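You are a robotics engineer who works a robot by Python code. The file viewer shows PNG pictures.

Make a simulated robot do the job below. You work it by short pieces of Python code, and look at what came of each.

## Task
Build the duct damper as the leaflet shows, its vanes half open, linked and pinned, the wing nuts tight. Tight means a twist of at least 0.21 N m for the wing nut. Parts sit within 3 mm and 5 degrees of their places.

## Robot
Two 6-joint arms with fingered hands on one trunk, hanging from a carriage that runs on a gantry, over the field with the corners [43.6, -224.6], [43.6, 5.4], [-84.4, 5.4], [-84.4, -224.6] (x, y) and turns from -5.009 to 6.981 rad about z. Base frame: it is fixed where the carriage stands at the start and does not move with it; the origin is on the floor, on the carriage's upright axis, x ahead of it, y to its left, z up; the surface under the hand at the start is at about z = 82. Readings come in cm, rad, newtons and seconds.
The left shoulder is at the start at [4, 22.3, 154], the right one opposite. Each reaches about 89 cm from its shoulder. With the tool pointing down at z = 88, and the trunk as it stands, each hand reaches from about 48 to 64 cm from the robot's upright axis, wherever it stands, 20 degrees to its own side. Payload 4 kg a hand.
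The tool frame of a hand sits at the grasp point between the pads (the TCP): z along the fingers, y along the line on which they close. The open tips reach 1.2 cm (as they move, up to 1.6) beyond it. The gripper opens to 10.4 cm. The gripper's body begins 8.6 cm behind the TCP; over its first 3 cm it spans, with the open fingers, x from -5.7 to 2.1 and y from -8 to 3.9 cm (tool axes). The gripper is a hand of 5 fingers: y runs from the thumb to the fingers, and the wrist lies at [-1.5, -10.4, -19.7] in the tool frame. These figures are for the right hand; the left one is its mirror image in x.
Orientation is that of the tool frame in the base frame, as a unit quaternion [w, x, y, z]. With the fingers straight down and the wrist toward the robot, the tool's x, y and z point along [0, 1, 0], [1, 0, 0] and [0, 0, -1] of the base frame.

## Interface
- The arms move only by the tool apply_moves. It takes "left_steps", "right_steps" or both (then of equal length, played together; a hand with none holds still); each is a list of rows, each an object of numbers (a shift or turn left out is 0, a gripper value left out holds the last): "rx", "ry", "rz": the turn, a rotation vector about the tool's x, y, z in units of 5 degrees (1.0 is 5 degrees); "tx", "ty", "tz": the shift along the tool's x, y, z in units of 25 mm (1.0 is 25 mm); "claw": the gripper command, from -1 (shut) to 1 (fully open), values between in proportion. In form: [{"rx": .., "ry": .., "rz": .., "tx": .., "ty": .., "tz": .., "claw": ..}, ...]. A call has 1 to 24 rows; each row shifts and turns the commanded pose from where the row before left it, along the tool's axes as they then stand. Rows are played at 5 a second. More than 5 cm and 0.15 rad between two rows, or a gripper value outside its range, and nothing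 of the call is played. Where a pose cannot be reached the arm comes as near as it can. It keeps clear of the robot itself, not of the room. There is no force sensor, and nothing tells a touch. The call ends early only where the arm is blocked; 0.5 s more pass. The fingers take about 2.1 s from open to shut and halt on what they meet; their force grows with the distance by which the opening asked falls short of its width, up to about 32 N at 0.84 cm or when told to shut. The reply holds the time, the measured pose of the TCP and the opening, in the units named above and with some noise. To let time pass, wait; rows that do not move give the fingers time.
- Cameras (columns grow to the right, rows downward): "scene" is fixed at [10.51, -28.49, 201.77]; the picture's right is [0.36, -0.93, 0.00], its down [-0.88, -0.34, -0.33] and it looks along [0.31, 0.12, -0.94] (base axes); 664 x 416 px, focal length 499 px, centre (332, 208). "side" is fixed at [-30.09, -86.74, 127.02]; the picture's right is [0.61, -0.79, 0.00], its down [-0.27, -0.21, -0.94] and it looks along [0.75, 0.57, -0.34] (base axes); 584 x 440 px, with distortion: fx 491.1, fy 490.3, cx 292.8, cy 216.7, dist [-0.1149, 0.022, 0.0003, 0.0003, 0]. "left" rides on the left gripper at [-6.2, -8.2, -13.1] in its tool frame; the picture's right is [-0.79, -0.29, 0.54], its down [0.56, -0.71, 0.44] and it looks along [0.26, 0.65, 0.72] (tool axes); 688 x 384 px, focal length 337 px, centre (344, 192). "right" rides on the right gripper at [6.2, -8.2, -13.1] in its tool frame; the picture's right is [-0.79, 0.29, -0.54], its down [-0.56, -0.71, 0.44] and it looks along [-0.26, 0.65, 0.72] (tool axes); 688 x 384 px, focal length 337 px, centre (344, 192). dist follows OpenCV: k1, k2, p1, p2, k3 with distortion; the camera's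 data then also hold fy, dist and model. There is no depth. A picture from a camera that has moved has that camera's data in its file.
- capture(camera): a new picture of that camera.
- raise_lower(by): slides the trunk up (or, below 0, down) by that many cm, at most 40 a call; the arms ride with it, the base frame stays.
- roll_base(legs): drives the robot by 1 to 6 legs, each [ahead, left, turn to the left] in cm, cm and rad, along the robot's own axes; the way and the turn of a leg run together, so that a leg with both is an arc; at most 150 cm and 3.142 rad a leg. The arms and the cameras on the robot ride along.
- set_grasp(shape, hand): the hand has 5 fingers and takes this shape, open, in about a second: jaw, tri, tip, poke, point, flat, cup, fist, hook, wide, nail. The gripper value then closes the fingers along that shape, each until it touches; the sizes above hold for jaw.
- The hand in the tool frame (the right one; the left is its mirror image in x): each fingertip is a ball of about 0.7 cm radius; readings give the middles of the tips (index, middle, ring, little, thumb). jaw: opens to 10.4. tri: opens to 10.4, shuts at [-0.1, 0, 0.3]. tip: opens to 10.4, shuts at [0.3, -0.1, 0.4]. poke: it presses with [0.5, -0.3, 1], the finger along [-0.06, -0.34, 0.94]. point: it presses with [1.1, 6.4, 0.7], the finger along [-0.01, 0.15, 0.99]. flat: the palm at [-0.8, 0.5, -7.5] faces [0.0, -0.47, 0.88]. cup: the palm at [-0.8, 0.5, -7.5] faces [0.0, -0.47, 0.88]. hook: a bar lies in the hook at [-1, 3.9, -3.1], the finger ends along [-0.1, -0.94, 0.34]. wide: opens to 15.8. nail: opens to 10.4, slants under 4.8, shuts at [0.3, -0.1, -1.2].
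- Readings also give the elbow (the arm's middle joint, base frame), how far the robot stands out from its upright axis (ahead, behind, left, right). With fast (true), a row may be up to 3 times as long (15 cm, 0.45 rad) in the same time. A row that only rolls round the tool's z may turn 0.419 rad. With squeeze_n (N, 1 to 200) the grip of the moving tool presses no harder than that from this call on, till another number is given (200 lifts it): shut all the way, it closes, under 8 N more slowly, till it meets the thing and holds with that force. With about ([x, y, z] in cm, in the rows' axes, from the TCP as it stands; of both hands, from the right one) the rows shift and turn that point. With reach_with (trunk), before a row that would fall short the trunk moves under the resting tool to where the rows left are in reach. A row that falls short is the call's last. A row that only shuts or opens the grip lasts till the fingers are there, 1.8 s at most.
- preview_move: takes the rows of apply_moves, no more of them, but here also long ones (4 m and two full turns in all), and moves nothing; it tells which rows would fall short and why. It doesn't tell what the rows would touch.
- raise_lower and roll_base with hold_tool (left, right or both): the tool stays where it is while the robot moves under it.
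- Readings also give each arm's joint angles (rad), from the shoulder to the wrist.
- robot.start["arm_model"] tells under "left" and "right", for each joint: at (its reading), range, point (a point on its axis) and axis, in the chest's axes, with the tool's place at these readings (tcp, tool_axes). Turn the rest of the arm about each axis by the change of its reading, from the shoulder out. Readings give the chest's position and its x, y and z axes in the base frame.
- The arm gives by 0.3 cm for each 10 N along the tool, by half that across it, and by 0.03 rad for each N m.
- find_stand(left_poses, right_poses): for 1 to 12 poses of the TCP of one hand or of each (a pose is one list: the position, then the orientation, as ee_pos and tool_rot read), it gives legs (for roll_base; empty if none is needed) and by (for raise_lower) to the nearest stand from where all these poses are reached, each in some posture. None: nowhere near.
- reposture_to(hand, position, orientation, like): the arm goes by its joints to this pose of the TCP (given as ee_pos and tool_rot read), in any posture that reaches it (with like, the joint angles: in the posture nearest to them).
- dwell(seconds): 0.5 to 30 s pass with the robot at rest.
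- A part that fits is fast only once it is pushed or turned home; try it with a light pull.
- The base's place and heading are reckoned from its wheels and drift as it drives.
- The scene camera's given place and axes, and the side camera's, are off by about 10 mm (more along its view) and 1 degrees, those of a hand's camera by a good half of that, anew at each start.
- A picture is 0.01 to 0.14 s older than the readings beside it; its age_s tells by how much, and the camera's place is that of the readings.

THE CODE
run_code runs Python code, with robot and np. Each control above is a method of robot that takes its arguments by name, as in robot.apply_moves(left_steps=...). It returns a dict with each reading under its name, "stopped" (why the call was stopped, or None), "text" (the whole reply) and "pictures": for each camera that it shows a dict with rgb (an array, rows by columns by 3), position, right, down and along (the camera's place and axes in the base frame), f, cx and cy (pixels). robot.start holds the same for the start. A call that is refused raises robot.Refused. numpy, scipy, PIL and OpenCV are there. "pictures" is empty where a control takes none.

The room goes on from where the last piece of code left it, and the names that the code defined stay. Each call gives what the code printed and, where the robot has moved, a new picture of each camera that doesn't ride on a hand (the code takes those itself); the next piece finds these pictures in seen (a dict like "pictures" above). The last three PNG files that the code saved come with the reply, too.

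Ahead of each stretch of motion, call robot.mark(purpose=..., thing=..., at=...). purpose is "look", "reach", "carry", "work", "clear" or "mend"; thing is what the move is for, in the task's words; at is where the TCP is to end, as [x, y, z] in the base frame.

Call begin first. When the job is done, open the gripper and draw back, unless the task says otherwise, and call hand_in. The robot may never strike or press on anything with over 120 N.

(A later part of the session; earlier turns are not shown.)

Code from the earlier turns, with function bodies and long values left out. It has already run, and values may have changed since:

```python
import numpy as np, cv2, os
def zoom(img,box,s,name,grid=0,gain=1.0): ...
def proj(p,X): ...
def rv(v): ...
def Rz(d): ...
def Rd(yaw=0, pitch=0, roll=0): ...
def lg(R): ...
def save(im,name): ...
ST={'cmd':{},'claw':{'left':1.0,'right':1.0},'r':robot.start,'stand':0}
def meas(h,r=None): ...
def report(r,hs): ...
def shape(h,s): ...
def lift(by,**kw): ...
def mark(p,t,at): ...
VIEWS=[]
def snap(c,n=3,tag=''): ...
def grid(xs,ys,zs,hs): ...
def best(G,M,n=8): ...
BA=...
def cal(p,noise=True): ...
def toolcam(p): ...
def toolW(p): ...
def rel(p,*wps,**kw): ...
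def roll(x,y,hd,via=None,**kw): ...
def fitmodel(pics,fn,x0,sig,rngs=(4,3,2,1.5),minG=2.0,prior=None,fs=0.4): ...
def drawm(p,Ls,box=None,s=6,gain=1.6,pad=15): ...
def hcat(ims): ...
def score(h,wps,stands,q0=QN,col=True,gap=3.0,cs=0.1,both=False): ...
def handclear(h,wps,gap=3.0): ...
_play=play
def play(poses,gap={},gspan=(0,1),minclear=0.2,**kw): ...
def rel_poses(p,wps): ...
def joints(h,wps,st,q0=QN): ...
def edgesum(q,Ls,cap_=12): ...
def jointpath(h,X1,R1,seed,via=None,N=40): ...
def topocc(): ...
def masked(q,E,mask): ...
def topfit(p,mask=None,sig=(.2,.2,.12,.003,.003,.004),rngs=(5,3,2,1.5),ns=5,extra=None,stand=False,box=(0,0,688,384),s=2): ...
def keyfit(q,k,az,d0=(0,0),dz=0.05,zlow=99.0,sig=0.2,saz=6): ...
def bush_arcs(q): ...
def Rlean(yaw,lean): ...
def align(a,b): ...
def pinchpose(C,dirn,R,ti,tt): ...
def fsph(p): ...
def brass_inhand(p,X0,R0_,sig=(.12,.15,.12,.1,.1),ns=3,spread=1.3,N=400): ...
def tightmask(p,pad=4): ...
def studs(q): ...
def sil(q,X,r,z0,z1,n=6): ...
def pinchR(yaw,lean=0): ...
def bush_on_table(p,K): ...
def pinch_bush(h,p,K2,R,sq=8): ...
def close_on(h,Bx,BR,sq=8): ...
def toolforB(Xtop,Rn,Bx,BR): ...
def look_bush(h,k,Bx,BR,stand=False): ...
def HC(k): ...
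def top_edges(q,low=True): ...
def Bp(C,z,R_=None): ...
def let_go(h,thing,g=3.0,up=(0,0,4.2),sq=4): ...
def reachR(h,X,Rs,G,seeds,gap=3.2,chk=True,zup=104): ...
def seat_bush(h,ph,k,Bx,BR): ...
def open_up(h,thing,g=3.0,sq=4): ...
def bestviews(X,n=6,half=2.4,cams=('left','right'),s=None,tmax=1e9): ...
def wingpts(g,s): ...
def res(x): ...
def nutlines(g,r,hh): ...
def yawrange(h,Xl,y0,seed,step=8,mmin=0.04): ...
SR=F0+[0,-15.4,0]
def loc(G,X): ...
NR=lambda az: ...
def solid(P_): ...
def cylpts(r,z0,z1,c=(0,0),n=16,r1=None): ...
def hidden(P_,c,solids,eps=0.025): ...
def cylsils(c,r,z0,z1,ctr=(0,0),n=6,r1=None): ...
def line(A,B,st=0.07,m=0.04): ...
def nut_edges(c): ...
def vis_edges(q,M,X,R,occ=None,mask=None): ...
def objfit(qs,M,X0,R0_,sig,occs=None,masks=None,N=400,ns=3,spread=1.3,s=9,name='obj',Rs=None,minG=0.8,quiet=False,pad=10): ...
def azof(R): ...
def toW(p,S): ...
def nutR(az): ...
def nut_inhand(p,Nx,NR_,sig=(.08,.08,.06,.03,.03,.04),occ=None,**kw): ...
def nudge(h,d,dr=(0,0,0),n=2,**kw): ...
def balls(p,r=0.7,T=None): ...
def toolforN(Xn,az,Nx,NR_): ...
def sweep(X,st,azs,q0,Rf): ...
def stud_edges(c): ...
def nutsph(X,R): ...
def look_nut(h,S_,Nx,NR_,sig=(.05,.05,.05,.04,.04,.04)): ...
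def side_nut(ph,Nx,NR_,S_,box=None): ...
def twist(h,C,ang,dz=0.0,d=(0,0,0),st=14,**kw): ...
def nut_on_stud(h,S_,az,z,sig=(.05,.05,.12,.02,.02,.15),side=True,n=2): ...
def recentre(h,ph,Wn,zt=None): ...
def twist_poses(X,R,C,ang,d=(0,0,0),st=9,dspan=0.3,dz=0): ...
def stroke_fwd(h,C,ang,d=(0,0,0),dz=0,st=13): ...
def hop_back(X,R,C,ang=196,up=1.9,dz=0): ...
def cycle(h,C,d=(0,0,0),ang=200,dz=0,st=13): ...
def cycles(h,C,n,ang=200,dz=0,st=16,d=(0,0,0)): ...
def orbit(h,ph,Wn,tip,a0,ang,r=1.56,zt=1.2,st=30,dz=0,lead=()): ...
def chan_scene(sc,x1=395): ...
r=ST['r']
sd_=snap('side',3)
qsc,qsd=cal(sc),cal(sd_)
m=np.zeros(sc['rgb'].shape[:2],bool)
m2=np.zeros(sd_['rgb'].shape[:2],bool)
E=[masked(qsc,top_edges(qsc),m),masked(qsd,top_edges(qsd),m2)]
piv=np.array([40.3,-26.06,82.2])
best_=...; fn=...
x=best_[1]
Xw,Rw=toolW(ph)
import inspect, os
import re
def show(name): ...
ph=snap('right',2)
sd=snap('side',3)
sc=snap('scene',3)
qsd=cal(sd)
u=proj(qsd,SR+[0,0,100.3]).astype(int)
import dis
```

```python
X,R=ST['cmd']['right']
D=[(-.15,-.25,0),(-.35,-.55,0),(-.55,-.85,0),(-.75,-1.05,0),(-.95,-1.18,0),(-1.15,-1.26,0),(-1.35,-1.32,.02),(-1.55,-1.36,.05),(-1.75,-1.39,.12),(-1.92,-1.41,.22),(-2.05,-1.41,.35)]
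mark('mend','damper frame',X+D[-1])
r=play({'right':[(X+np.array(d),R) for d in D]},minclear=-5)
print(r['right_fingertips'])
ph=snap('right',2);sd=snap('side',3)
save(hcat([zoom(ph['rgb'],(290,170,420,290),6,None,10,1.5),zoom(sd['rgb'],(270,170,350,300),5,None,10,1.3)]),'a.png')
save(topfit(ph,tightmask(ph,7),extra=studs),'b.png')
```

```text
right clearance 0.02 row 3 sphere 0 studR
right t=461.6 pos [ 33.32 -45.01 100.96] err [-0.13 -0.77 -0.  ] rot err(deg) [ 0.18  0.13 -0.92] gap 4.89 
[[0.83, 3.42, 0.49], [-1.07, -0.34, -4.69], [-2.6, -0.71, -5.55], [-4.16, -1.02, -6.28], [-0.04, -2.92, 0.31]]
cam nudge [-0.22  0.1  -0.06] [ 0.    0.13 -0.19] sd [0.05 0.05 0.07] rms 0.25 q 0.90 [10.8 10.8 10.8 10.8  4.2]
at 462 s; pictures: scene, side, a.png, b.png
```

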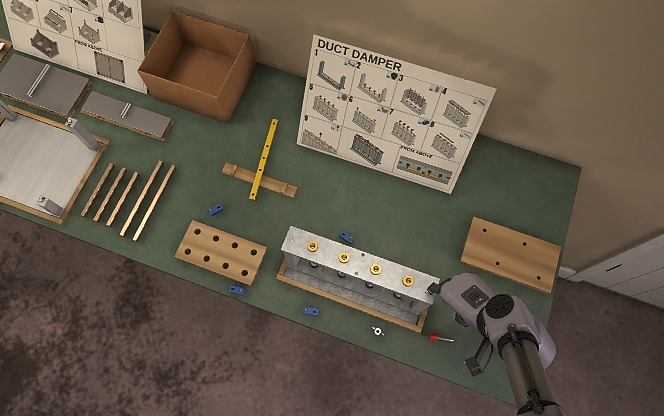

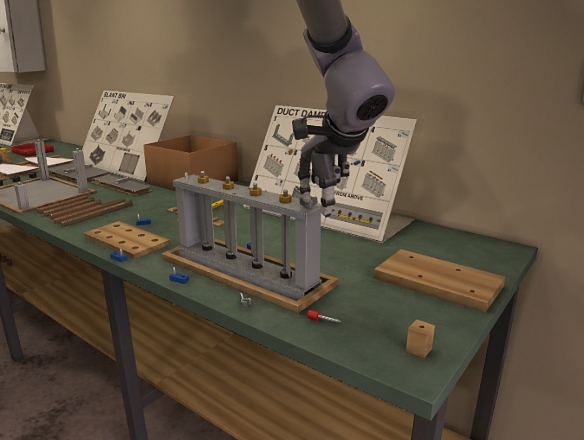

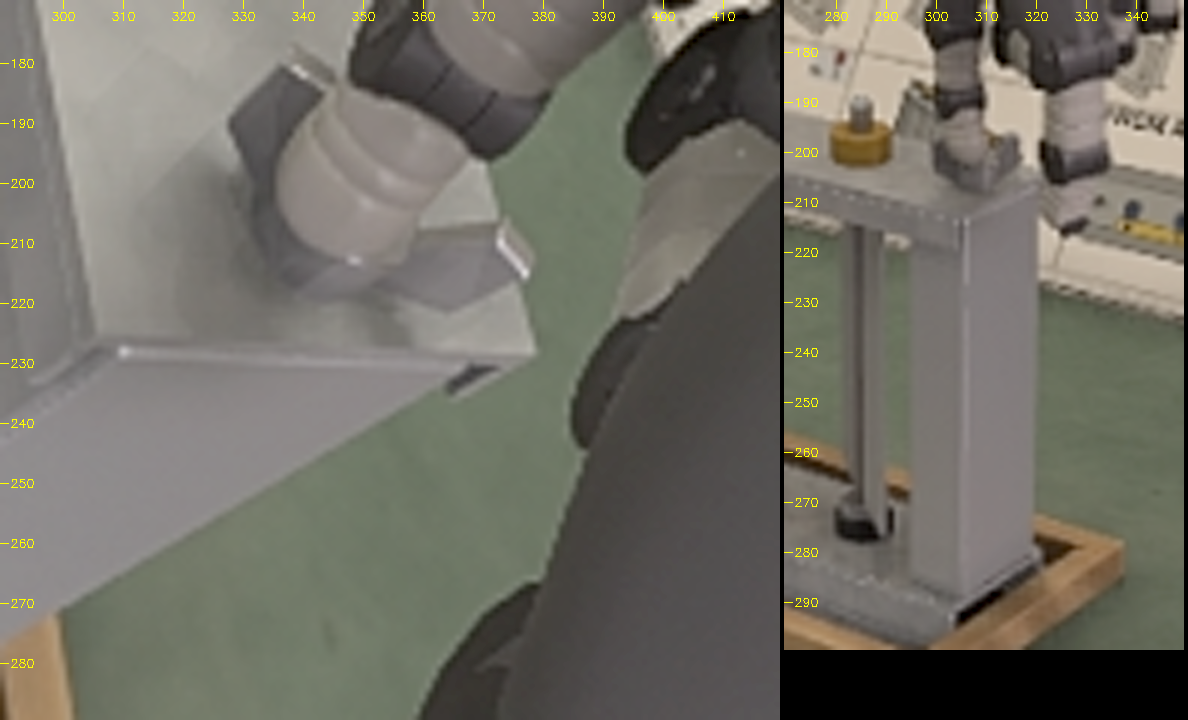

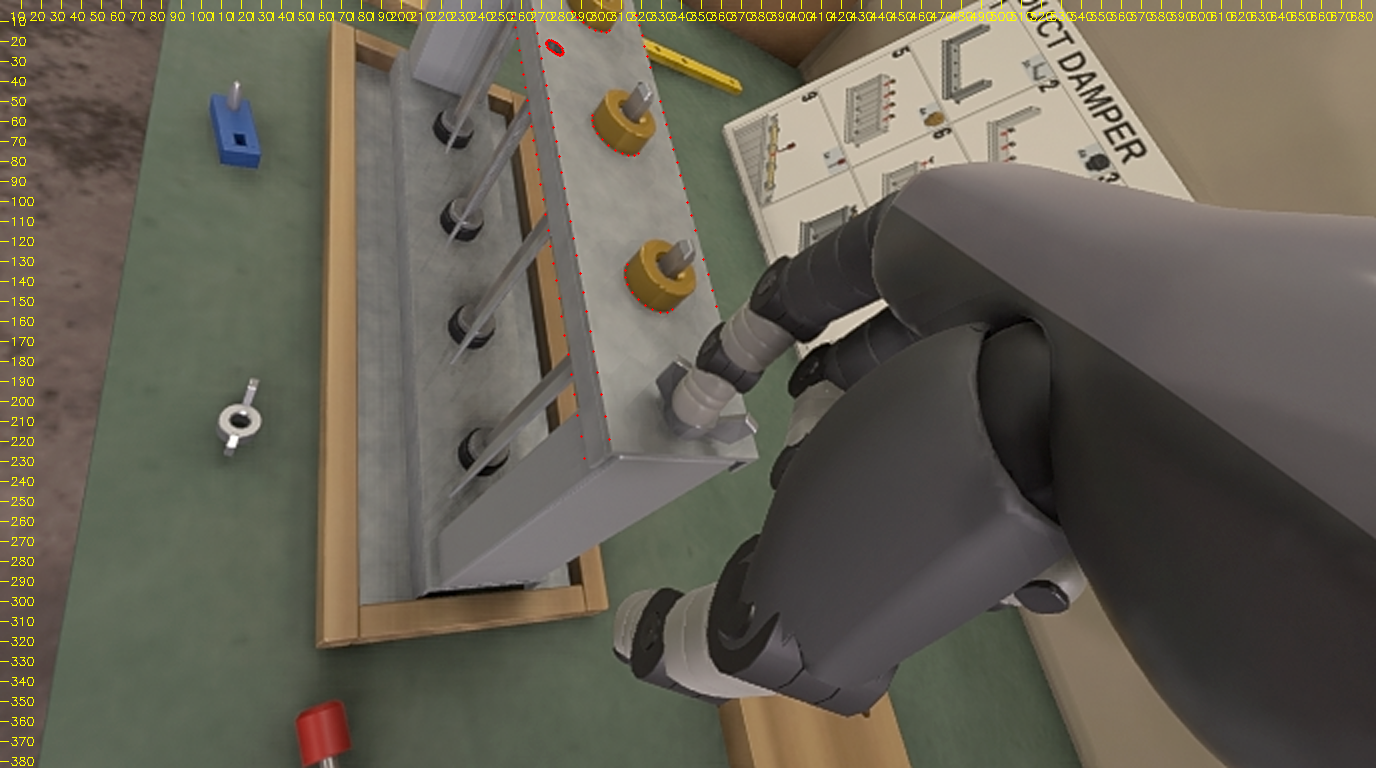

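```python
ph,Wn,Rn=nut_on_stud('right',SR,120,99.0)
Xw,Rw=toolW(ph);print(Xw,Rw,SR)
print(toW(ph,fsph(ph))[:8]-np.r_[SR[:2],98.95,0])
print(ST['r']['right_joints'] if 'right_joints' in ST['r'] else [k for k in ST['r']])
print(ST['r']['text'][:1500])
```

```text
cam nudge [-0.22  0.14 -0.06] [ 0.01  0.14 -0.26] sd [0.05 0.05 0.07] rms 0.26 q 0.91 [10.7 10.7 10.7 10.7 10.6]
nut moved [0.02 0.02 0.02] [ 0.13  0.45 21.6 ] sd [0.03 0.02 0.04] [0.54 0.69 0.56] q 0.74 [9.4 9.4 9.4]
nut [ 0.01  0.02 99.02] az 141.6 axis [ 0.01 -0.    1.  ] | tips r [0.84 7.  ] az [-162.55 -121.28] z [1.52 1.36] mid [-2.22 -3.12]
[ 33.28 -44.99 100.86] [[-0.83  0.56  0.06]
 [ 0.56  0.83  0.03]
 [-0.04  0.06 -1.  ]] [ 35.33 -41.46   0.  ]
[[-0.79 -0.23  1.59  0.72]
 [-1.65 -4.55  6.61  0.72]
 [-3.63 -5.96  1.43  0.8 ]
 [-3.77 -6.12  1.87  0.85]
 [-3.9  -6.27  2.31  0.9 ]
 [-4.04 -6.42  2.75  0.95]
 [-4.18 -6.58  3.19  1.  ]
 [-4.32 -6.7   3.81  1.05]]
['stopped', 'text', 'clock', 'left_ee_pos', 'left_tool_rot', 'left_finger_gap', 'left_shape', 'left_fingertips', 'left_joint angles', 'left_elbow', 'right_ee_pos', 'right_tool_rot', 'right_finger_gap', 'right_shape', 'right_fingertips', 'right_joint angles', 'right_elbow', "right joints allow a turn about the tool's z of", 'trunk travel left (down, up)', 'robot x, y, heading', 'stands out', 'chest position', 'chest axes', 'pictures']
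clock: 461.6
left_ee_pos: [-7.77, 49.64, 118.57]
left_tool_rot: [0.001, 0.47, 0.882, 0.029]
left_finger_gap: 3.36
left_shape: tri
left_fingertips: [[-0.76, 2.38, 0.41], [1.01, 2.3, 0.44], [2.68, -0.76, -5.52], [4.19, -0.95, -6.22], [0.01, -2.36, 0.33]]
left_joint angles: [-0.063, 0.616, 0.0, 2.103, 0.431, -1.279, 0.302]
left_elbow: [-43.74, 28.54, 127.22]
right_ee_pos: [33.32, -45.01, 100.96]
right_tool_rot: [0.028, 0.292, 0.956, 0.023]
right_finger_gap: 4.89
right_shape: tip
right_fingertips: [[0.83, 3.42, 0.49], [-1.07, -0.34, -4.69], [-2.6, -0.71, -5.55], [-4.16, -1.02, -6.28], [-0.04, -2.92, 0.31]]
right_joint angles: [-0.553, 1.173, 0.0, 1.306, 2.255, -0.518, -1.421]
right_elbow: [4.99, -54.23, 142.89]
right joints allow a turn about the tool's z of: [0.175, -2.094]
trunk travel left (down, up): [-73.1, 6.9]
robot x, y, heading: [-24.61, -9.52, 0.585]
stands out: [52.8, 9.4, 49.6, 72.4]
chest position: [-24.85, -9.46, 155.7]
chest axes: [[0.8309, 0.5565, -0.0004], [-0.5565, 0.8309, -0.0012], [-0.0003, 0.0012, 1.0]]
at 462 s; pictures: a.png
```

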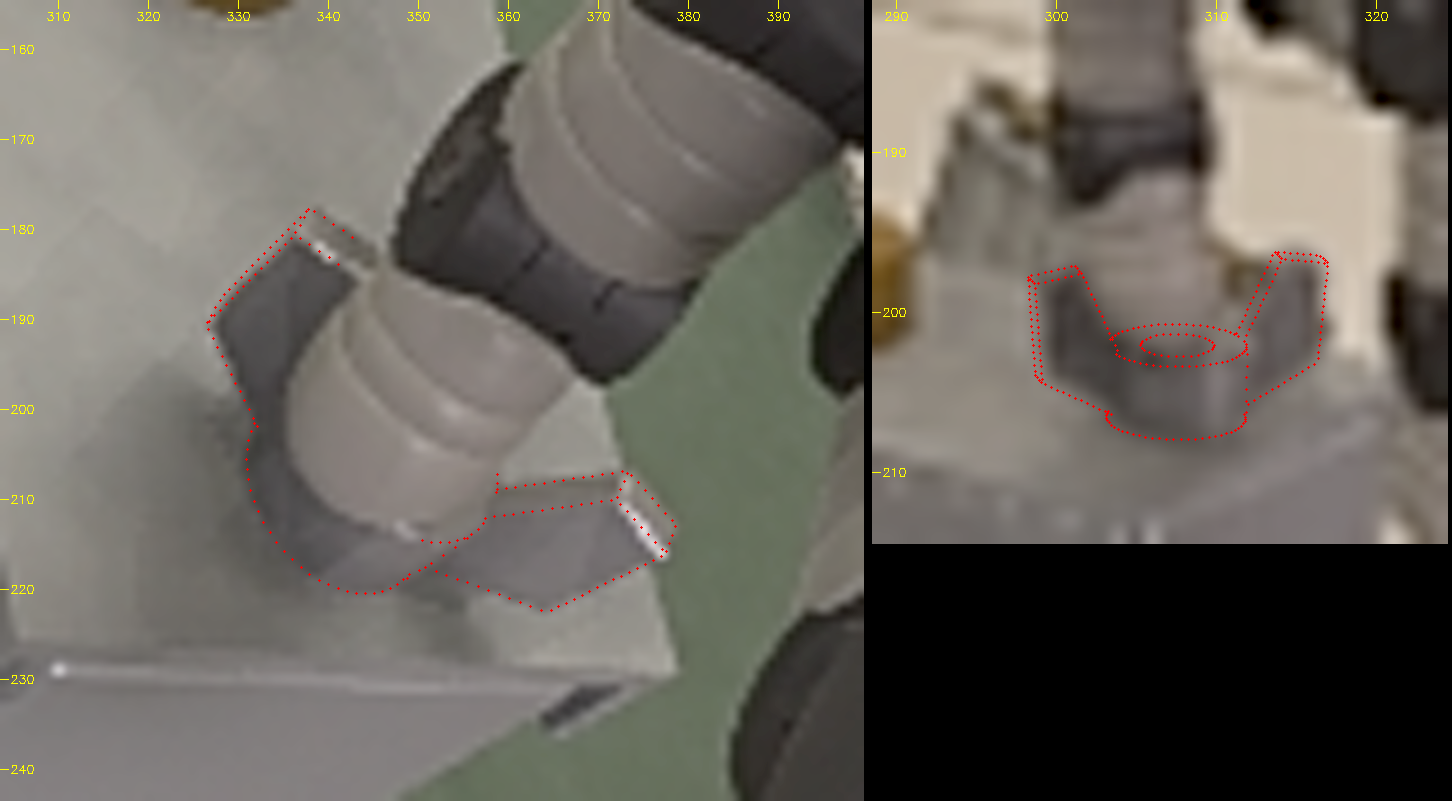

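```python
for p in VIEWS[-60:]:
    if p['cam']=='right':
        Xw,Rw=toolW(p);d=Rw@(p['tips'][0]-p['tips'][4]);print(p['id'],'%.0f'%p['t'],p['tips'][0],p['tips'][4],'az %.0f'%np.degrees(np.arctan2(d[1],d[0])),'err',(p['tcp']-p['cmd'][0]).round(2))
print(ST['claw'])
dis.dis(recentre)
```

```text
218 376 [0.64 1.24 0.36] [-0.21 -1.77  0.33] az 123 err [-0.21 -0.17 -0.03]
219 379 [0.64 1.24 0.36] [-0.05 -1.83  0.36] az -170 err [-0.23 -0.13  0.14]
221 381 [0.64 1.24 0.36] [-0.05 -1.83  0.36] az -170 err [-0.21 -0.14  0.04]
223 383 [0.64 1.24 0.36] [-0.05 -1.83  0.36] az -170 err [-0.16  0.01  0.02]
224 386 [0.75 2.17 0.46] [-0.09 -2.31  0.21] az -172 err [ 0.11 -0.04  0.2 ]
227 393 [0.78 2.67 0.42] [ 0.04 -2.9   0.26] az 2 err [-0.25 -0.15  0.11]
228 395 [0.78 2.67 0.42] [ 0.04 -2.9   0.26] az 0 err [-0.23 -0.04  0.15]
229 396 [0.78 2.67 0.42] [ 0.04 -2.9   0.26] az -0 err [-0.11  0.01  0.14]
230 397 [0.71 2.03 0.53] [-0.01 -2.15  0.22] az 2 err [-0.11  0.01  0.14]
231 398 [0.71 2.03 0.53] [-0.01 -2.15  0.22] az 2 err [-0.31 -0.05  0.11]
232 406 [0.71 2.03 0.53] [-0.01 -2.15  0.22] az 70 err [ 0.1  -0.07 -0.07]
233 408 [0.71 1.89 0.45] [-0.01 -2.15  0.22] az 112 err [-0.04 -0.15 -0.26]
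236 409 [0.71 1.89 0.45] [-0.01 -2.15  0.22] az 112 err [-0.04 -0.18 -0.18]
239 410 [0.71 1.89 0.45] [-0.01 -2.15  0.22] az 112 err [-0.15 -0.23 -0.12]
241 411 [0.71 1.89 0.45] [-0.01 -2.15  0.22] az 112 err [-0.05 -0.18 -0.11]
243 412 [0.71 1.92 0.43] [-0.01 -2.15  0.22] az 112 err [-0.12 -0.17  0.  ]
245 414 [0.51 0.44 0.2 ] [-0.16 -0.72  0.12] az 42 err [ 0.13 -0.08  0.18]
247 415 [0.75 1.54 0.41] [ 0.02 -1.75  0.31] az 24 err [-0.06 -0.19 -0.1 ]
249 419 [0.71 1.34 0.48] [ 0.   -1.53  0.35] az -80 err [-0.   -0.22 -0.15]
251 424 [0.61 1.3  0.41] [ 0.   -1.53  0.35] az 69 err [-0.06 -0.05 -0.23]
253 428 [0.61 1.3  0.41] [-0.14 -1.48  0.36] az -128 err [-0.19 -0.11 -0.28]
254 432 [0.61 1.3  0.41] [ 0.05 -1.49  0.3 ] az 68 err [-0.09 -0.36 -0.06]
256 447 [0.75 1.27 0.5 ] [ 0.05 -1.49  0.3 ] az 70 err [-0.12  0.08 -0.2 ]
258 453 [0.8  2.64 0.41] [-0.04 -2.92  0.31] az 65 err [-0.05 -0.24 -0.04]
260 455 [0.84 2.81 0.54] [-0.04 -2.92  0.31] az 65 err [-0.22 -0.21 -0.08]
261 455 [0.84 2.81 0.54] [-0.04 -2.92  0.31] az 65 err [-0.22 -0.21 -0.08]
263 455 [0.84 2.81 0.54] [-0.04 -2.92  0.31] az 65 err [-0.22 -0.21 -0.08]
267 458 [0.74 1.78 0.19] [-0.04 -2.92  0.31] az 66 err [-0.39 -0.64  0.36]
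271 458 [0.74 1.78 0.19] [-0.04 -2.92  0.31] az 66 err [-0.39 -0.64  0.36]
274 462 [0.83 3.42 0.49] [-0.04 -2.92  0.31] az 64 err [-0.13 -0.77 -0.  ]
276 462 [0.83 3.42 0.49] [-0.04 -2.92  0.31] az 64 err [-0.13 -0.77 -0.  ]
{'left': -0.3846153846153846, 'right': -0.1923076923076923}
  2           RESUME                   0

  4           LOAD_GLOBAL              0 (ST)
              LOAD_CONST               1 ('cmd')
              BINARY_SUBSCR
              LOAD_FAST                0 (h)
              BINARY_SUBSCR
              UNPACK_SEQUENCE          2
              STORE_FAST_STORE_FAST   69 (X, Rc_)
              LOAD_GLOBAL              2 (np)
              LOAD_ATTR                5 (array + NULL|self)
              LOAD_GLOBAL              0 (ST)
              LOAD_CONST               2 ('r')
              BINARY_SUBSCR
              LOAD_FAST                0 (h)
              LOAD_CONST               3 ('_fingertips')
              BINARY_OP                0 (+)
              BINARY_SUBSCR
              CALL                     1
              LOAD_CONST               4 (0)
              LOAD_CONST               5 (4)
              BUILD_LIST               2
              BINARY_SUBSCR
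              STORE_FAST_LOAD_FAST   102 (t, t)
              LOAD_ATTR                7 (mean + NULL|self)
              LOAD_CONST               4 (0)
              CALL                     1
              STORE_FAST               7 (m)
              LOAD_GLOBAL              9 (toolW + NULL)
              LOAD_FAST                1 (ph)
              CALL                     1
              UNPACK_SEQUENCE          2
              STORE_FAST_STORE_FAST  137 (Xw, Rw)
              LOAD_FAST_LOAD_FAST     40 (Wn, Xw)
              LOAD_FAST_LOAD_FAST    151 (Rw, m)
              BINARY_OP                4 (@)
              BINARY_OP                0 (+)
              BINARY_OP               10 (-)
              BUILD_LIST               0
              LOAD_CONST               6 ((1, 1, 0))
              LIST_EXTEND              1
              BINARY_OP                5 (*)
              STORE_FAST              10 (d)

  5           LOAD_FAST                3 (zt)
              POP_JUMP_IF_NONE        22 (to L1)
              LOAD_FAST                2 (Wn)
              LOAD_CONST               7 (2)
              BINARY_SUBSCR
              LOAD_FAST                3 (zt)
              BINARY_OP                0 (+)
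              LOAD_FAST_LOAD_FAST    137 (Xw, Rw)
              LOAD_FAST                7 (m)
              BINARY_OP                4 (@)
              BINARY_OP                0 (+)
              LOAD_CONST               7 (2)
              BINARY_SUBSCR
              BINARY_OP               10 (-)
              LOAD_FAST               10 (d)
              LOAD_CONST               7 (2)
              STORE_SUBSCR

  6   L1:     LOAD_FAST_LOAD_FAST     69 (X, Rc_)
              LOAD_FAST                7 (m)
              BINARY_OP                4 (@)
              BINARY_OP                0 (+)
              LOAD_FAST               10 (d)
              BUILD_TUPLE              2
              RETURN_VALUE
at 462 s; pictures: none, as the robot has not moved
```

```python
TI,TT=np.array([0.68,1.3,0.45]),np.array([0.02,-1.5,0.33]);TC=(TI+TT)/2
def cplR(az): return Rz(az-90)@Rd(90)@align(TI-TT,[0,1,0])
def cplpose(S_,az,z): R=cplR(az);return (S_+[0,0,z]-R@TC,R)
Xw,Rw=toolW(ph)
P1=cplpose(SR,28,98.95+2.9)
print(P1[0],Xw,np.degrees(lg(Rw.T@P1[1])))
mark('mend','wing nut',P1[0])
r=rel(ph,(Xw+[0.1,0.2,1.0],Rw),(Xw+[0.4,0.6,1.7],Rw),P1,gap=1.35,gspan=(0.35,0.9),v=1.3,minclear=-5)
print(r['right_fingertips'])
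ph,Wn,Rn=nut_on_stud('right',SR,141,99.0)
sc=snap('scene',4);chan_scene(sc,400)
```

```text
[ 35.5  -41.78 102.24] [ 33.28 -44.99 100.86] [ 1.59  0.26 41.1 ]
right t=464.4 pos [ 35.55 -41.1  102.26] err [-0.12 -0.07 -0.08] rot err(deg) [ 0.17  0.13 -0.48] gap 1.44 
[[0.58, 0.49, 0.09], [-0.99, -0.3, -4.93], [-2.59, -0.73, -5.74], [-4.21, -0.96, -6.42], [0.13, -0.47, 0.02]]
cam nudge [-0.17  0.15 -0.11] [ 0.07  0.21 -0.21] sd [0.03 0.05 0.03] rms 0.31 q 0.80 [10.4 10.4 10.2 10.1  3.2]
nut moved [ 0.02  0.01 -0.01] [ 0.77 -0.13 -3.33] sd [0.04 0.01 0.06] [0.45 0.48 0.4 ] q 0.70 [9.3 9.3 9.3]
nut [ 0.02  0.03 98.99] az 137.7 axis [-0.   -0.01  1.  ] | tips r [1.09 0.56] az [ 70.26 142.19] z [3.12 3.14] mid [-0.03  0.69]
channel in scene [0.17 0.07] 0.21 [0.01 0.02] rms 0.32
at 464 s; pictures: scene, side, a.png
```

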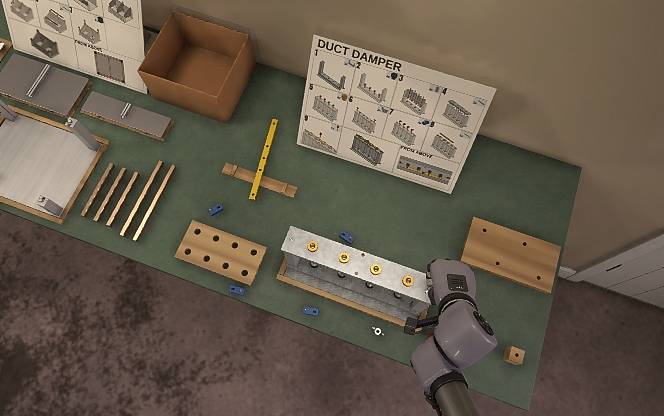

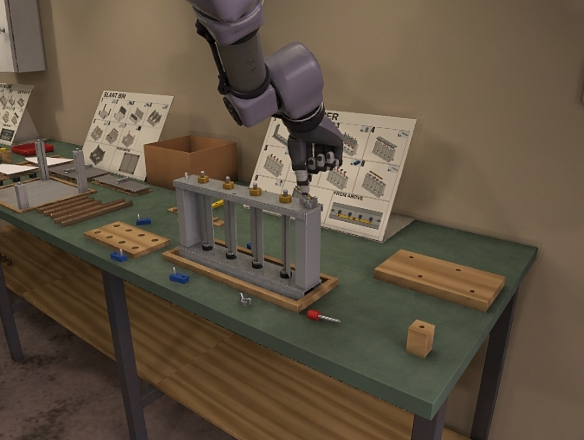

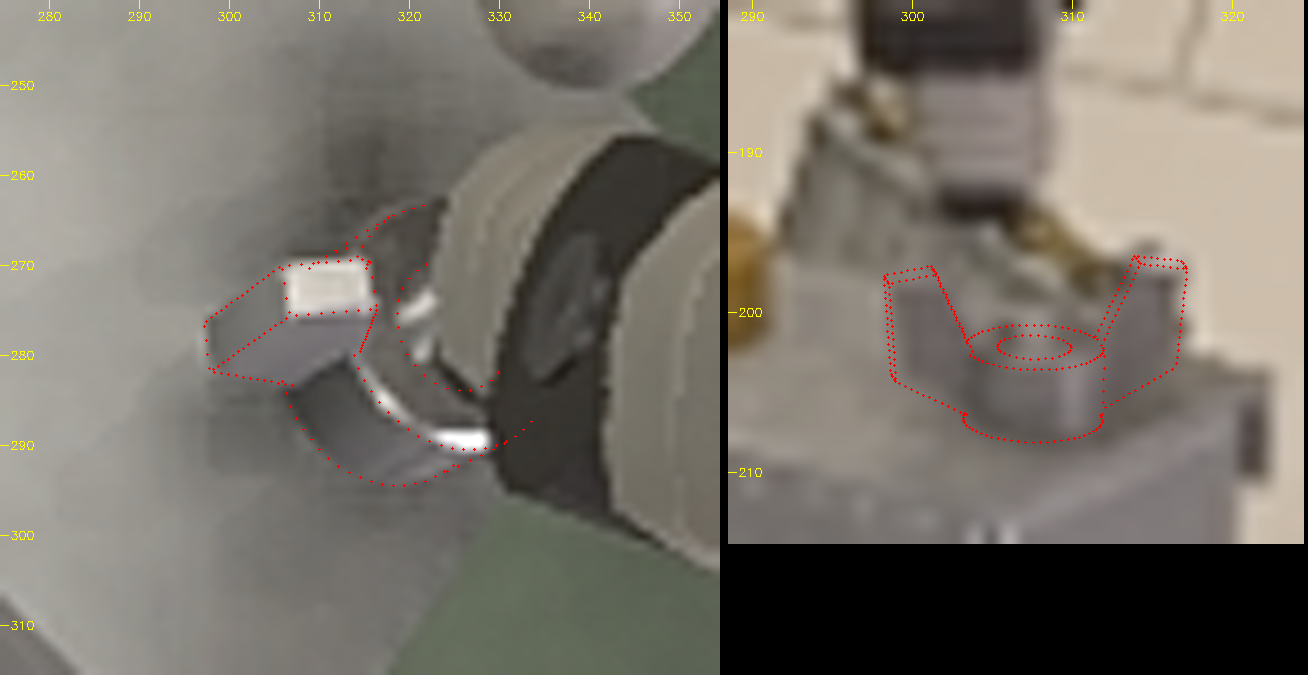

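```python
print(ST['r']['text'][:1800].split('right_ee_pos')[1])
tc=toolcam(ph)
def ballc(tc,c,r=0.62):
    v=c-tc['position'];v/=np.linalg.norm(v);a=np.cross(v,[0,0,1]);a/=np.linalg.norm(a);b=np.cross(v,a);t=np.linspace(0,2*np.pi,40)[:,None];return c+r*(np.cos(t)*a+np.sin(t)*b)
ph=snap('right',2);tc=toolcam(ph)
save(drawm(tc,[ballc(tc,TI),ballc(tc,TT)],(270,190,410,320),7,1.5),'a.png')
```

```text
: [35.55, -41.1, 102.26]
right_tool_rot: [0.012, 0.606, 0.795, 0.019]
right_finger_gap: 1.44
right_shape: tip
right_fingertips: [[0.58, 0.49, 0.09], [-0.99, -0.3, -4.93], [-2.59, -0.73, -5.74], [-4.21, -0.96, -6.42], [0.13, -0.47, 0.02]]
right_joint angles: [-0.627, 0.962, 0.0, 1.574, 0.33, -0.344, 0.859]
right_elbow: [-0.82, -54.08, 138.01]
right joints allow a turn about the tool's z of: [2.967, -0.175]
trunk travel left (down, up): [-73.1, 6.9]
robot x, y, heading: [-24.62, -9.52, 0.585]
stands out: [52.8, 12.8, 49.7, 66.5]
chest position: [-24.71, -9.28, 155.7]
chest axes: [[0.831, 0.5563, 0.0], [-0.5563, 0.831, 0.0], [0.0, 0.0, 1.0]]
at 464 s; pictures: a.png
```

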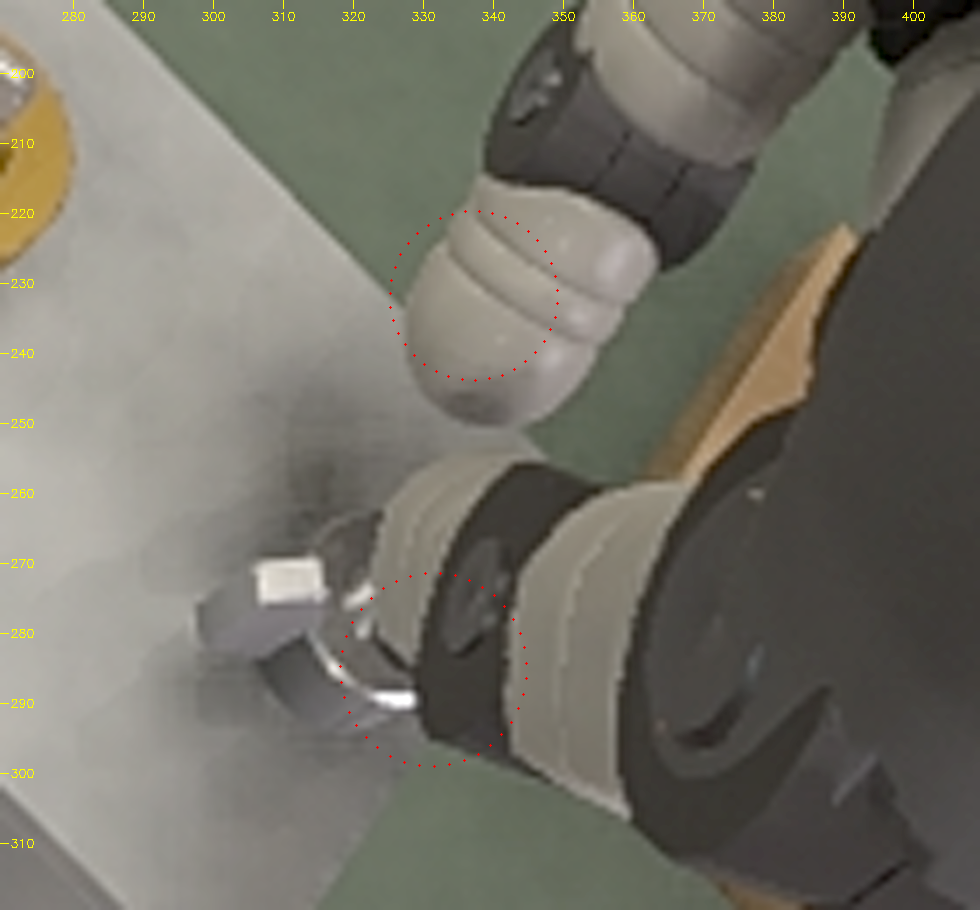

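```python
ph,Wn,Rn=nut_on_stud('right',SR,139,99.0,side=False)
P1=cplpose(SR,15,98.95+2.7)
mark('reach','wing nut',P1[0])
r=rel(ph,P1,gap=1.7,n=4,minclear=-5)
print(r['right_fingertips'])
ph,Wn,Rn=nut_on_stud('right',SR,139,99.0,side=False);tc=toolcam(ph)
save(drawm(tc,[ballc(tc,ph['tips'][0]),ballc(tc,ph['tips'][4])],(270,190,410,320),7,1.5),'b.png')
```

```text
cam nudge [-0.17  0.14 -0.11] [ 0.07  0.22 -0.21] sd [0.03 0.05 0.03] rms 0.31 q 0.80 [10.4 10.4 10.2 10.2  3.2]
nut moved [ 0.02  0.01 -0.  ] [ 0.77 -0.15 -1.3 ] sd [0.04 0.01 0.06] [0.46 0.49 0.4 ] q 0.69 [9.3 9.3 9.3]
nut [ 0.02  0.02 99.  ] az 137.7 axis [-0.   -0.01  1.  ] | tips r [1.09 0.56] az [ 70.35 142.55] z [3.12 3.14] mid [-0.04  0.68]
right t=465.6 pos [ 35.47 -41.83 102.22] err [-0.22 -0.09  0.01] rot err(deg) [ 0.66  0.4  -0.87] gap 1.65 
[[0.69, 1.49, 0.44], [-0.96, -0.39, -4.64], [-2.58, -0.7, -5.55], [-4.16, -0.99, -6.18], [-0.01, -1.6, 0.35]]
cam nudge [-0.14  0.09 -0.03] [-0.08  0.29  0.14] sd [0.04 0.05 0.04] rms 0.35 q 0.69 [10.1 10.1  3.8  3.4  2.9]
nut moved [-0.    0.05  0.03] [-0.31  0.15 -0.11] sd [0.03 0.02 0.05] [0.37 0.43 0.16] q 0.65 [9. 9. 9.]
nut [-0.    0.04 99.03] az 138.9 axis [0.   0.01 1.  ] | tips r [1.55 1.62] az [  12.03 -163.34] z [2.64 2.61] mid [-0.02 -0.07]
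at 466 s; pictures: scene, side, a.png, b.png
```

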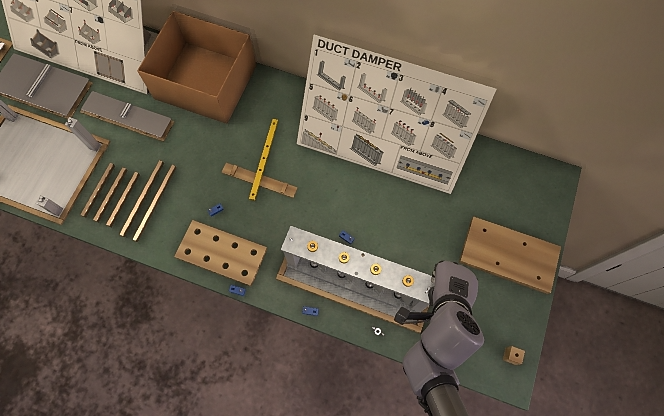

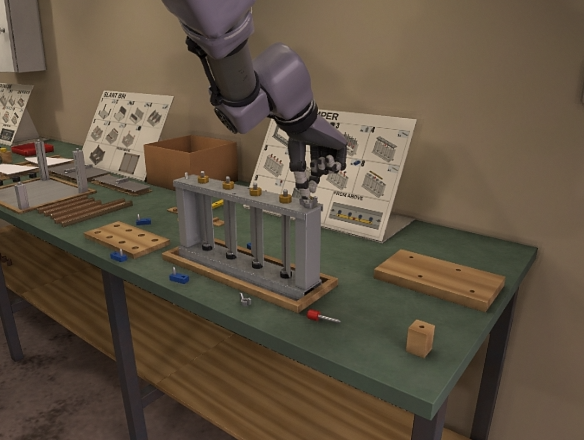

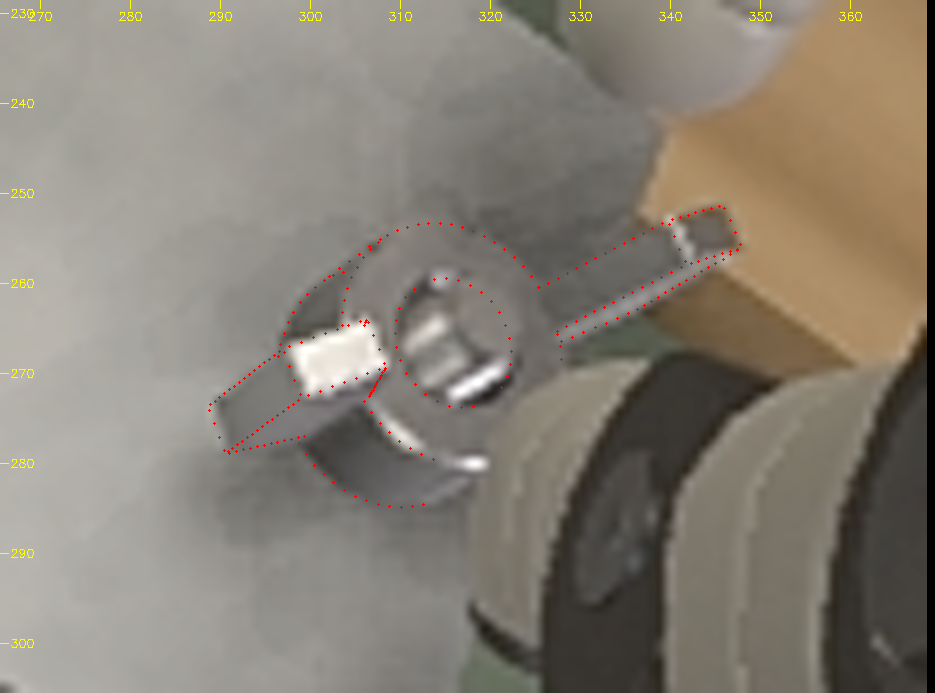

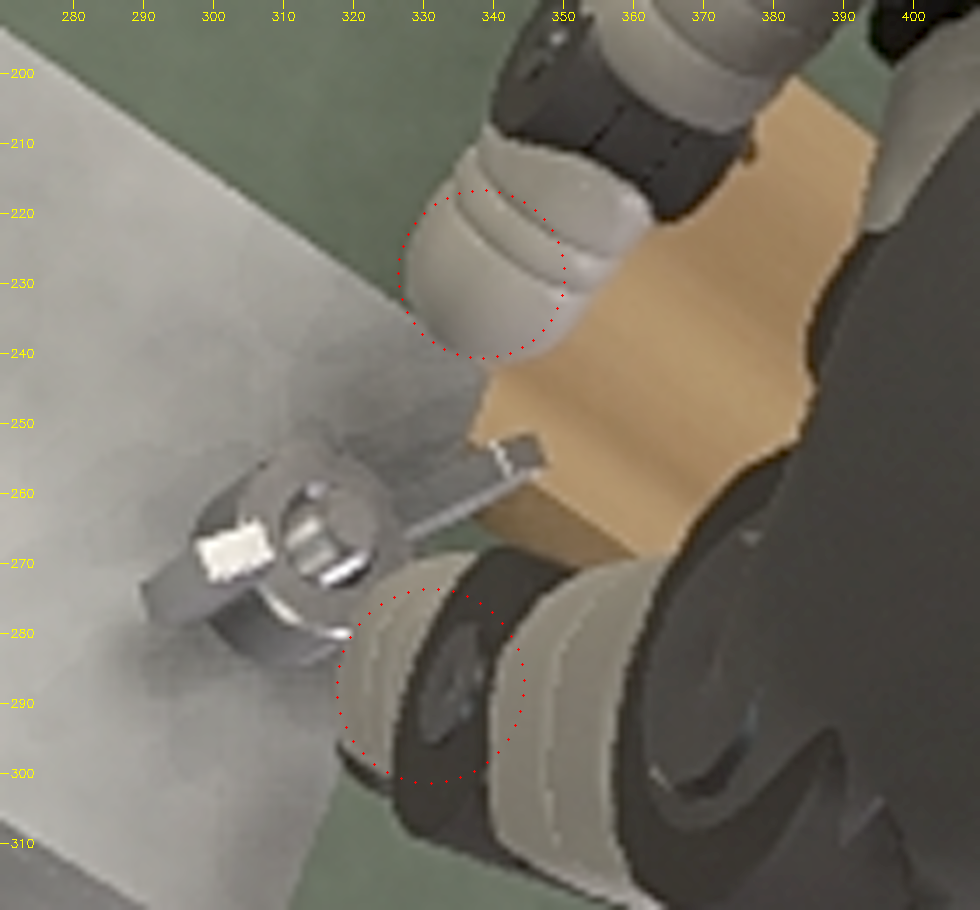

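```python
P2=cplpose(SR+[0,0.02,0],8,98.95+0.92)
mark('reach','wing nut',P2[0])
r=rel(ph,P2,gap=1.35,gspan=(0.5,1),n=5,minclear=-5)
print(r['right_fingertips'])
ph,Wn,Rn=nut_on_stud('right',SR,139,99.0,side=False);tc=toolcam(ph)
save(drawm(tc,[ballc(tc,ph['tips'][0]),ballc(tc,ph['tips'][4])],(270,190,410,320),7,1.5),'b.png')
```

```text
right clearance 0.79 row 4 sphere 8 studR
right t=467.0 pos [ 35.58 -41.93 100.34] err [-0.14 -0.22 -0.07] rot err(deg) [ 0.41 -0.02 -0.46] gap 1.42 
[[0.64, 1.34, 0.4], [-0.96, -0.39, -4.64], [-2.58, -0.7, -5.55], [-4.16, -0.99, -6.18], [0.03, -1.5, 0.31]]
cam nudge [-0.1   0.18 -0.1 ] [ 0.05  0.21 -0.29] sd [0.03 0.05 0.04] rms 0.35 q 0.73 [10.3 10.3  7.   5.9  2.9]
nut moved [ 0.05  0.04 -0.02] [ 0.73 -0.29  0.55] sd [0.03 0.02 0.04] [0.34 0.4  0.14] q 0.73 [9.7 9.7 9.7]
nut [ 0.05  0.06 98.98] az 139.5 axis [-0.01 -0.01  1.  ] | tips r [1.48 1.44] az [   1.37 -167.49] z [0.93 0.88] mid [ 0.03 -0.14]
at 467 s; pictures: scene, side, a.png, b.png
```

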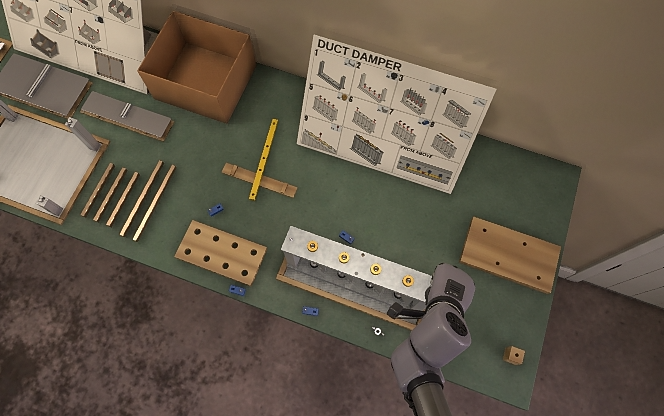

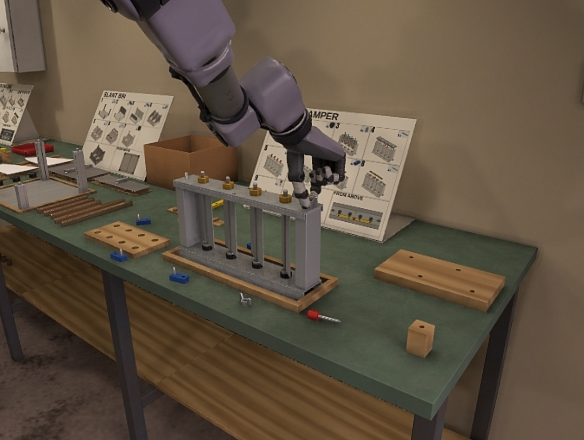

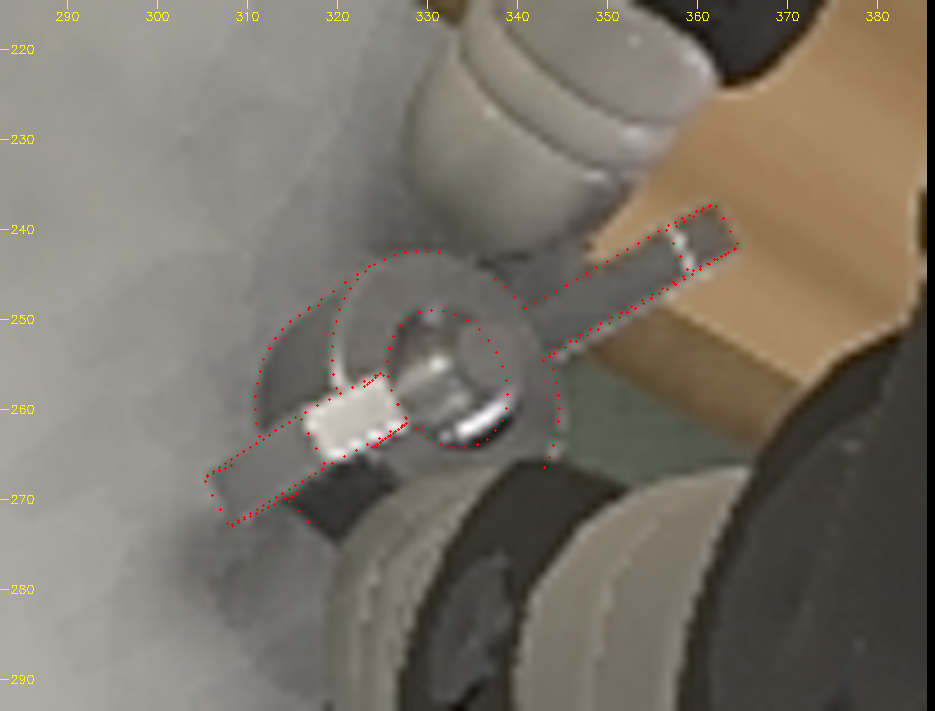

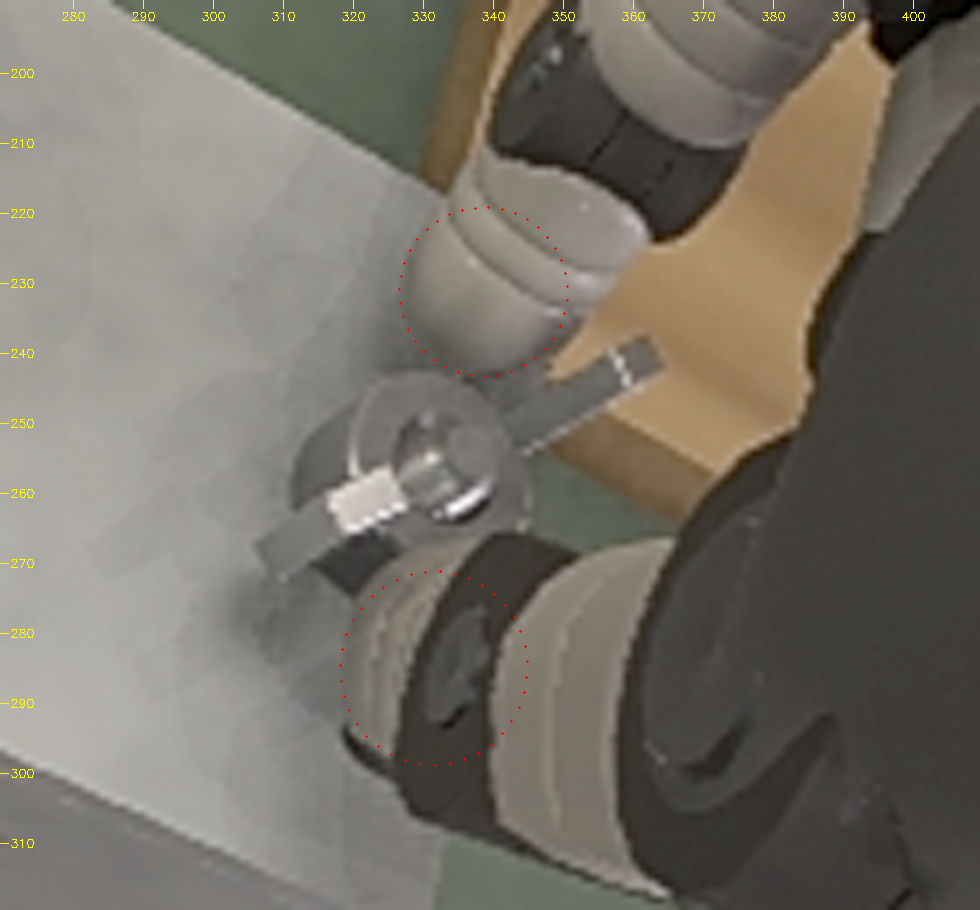

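```python
def couple(h,ph,Wn,ang,zt=0.9,gain=0.8,**kw):
    """turn the tips' line clockwise by ang about the nut's axis, recentring on the way"""
    X,Rc=ST['cmd'][h];Xw,Rw=toolW(ph);d=(Wn+[0,0,zt]-(Xw+Rw@TC))*gain
    return play({h:twist_poses(X,Rc,X+Rc@TC,-ang,d,st=9)},minclear=-5,**kw)
mark('work','wing nut',ST['cmd']['right'][0])
r=couple('right',ph,Wn,35)
print(r['right_fingertips'])
ph,Wn,Rn=nut_on_stud('right',SR,130,99.0,sig=(.05,.05,.1,.02,.02,.25),side=False);tc=toolcam(ph)
save(drawm(tc,[ballc(tc,ph['tips'][0]),ballc(tc,ph['tips'][4])],(270,190,410,320),7,1.5),'b.png')
```

```text
right clearance 0.65 row 3 sphere 8 studR
right t=468.5 pos [ 35.4  -41.69 100.49] err [-0.09 -0.12  0.05] rot err(deg) [ 0.85  0.21 -0.4 ] gap 1.35 
[[0.64, 1.34, 0.4], [-0.96, -0.39, -4.64], [-2.58, -0.7, -5.55], [-4.16, -0.99, -6.18], [0.03, -1.5, 0.31]]
cam nudge [ 0.    0.2  -0.16] [ 0.09  0.16 -0.21] sd [0.04 0.04 0.03] rms 0.39 q 0.60 [10.8 10.1  9.6  3.7  2.9]
nut moved [ 0.03  0.07 -0.03] [ 0.48 -0.29 -8.81] sd [0.01 0.03 0.05] [0.55 0.44 0.23] q 0.75 [9.4 9.3 8.9]
nut [ 0.04  0.07 98.97] az 121.2 axis [-0.01 -0.01  1.  ] | tips r [1.44 1.46] az [-28.16 151.84] z [1.   0.98] mid [-0.01  0.  ]
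at 468 s; pictures: scene, side, a.png, b.png
```

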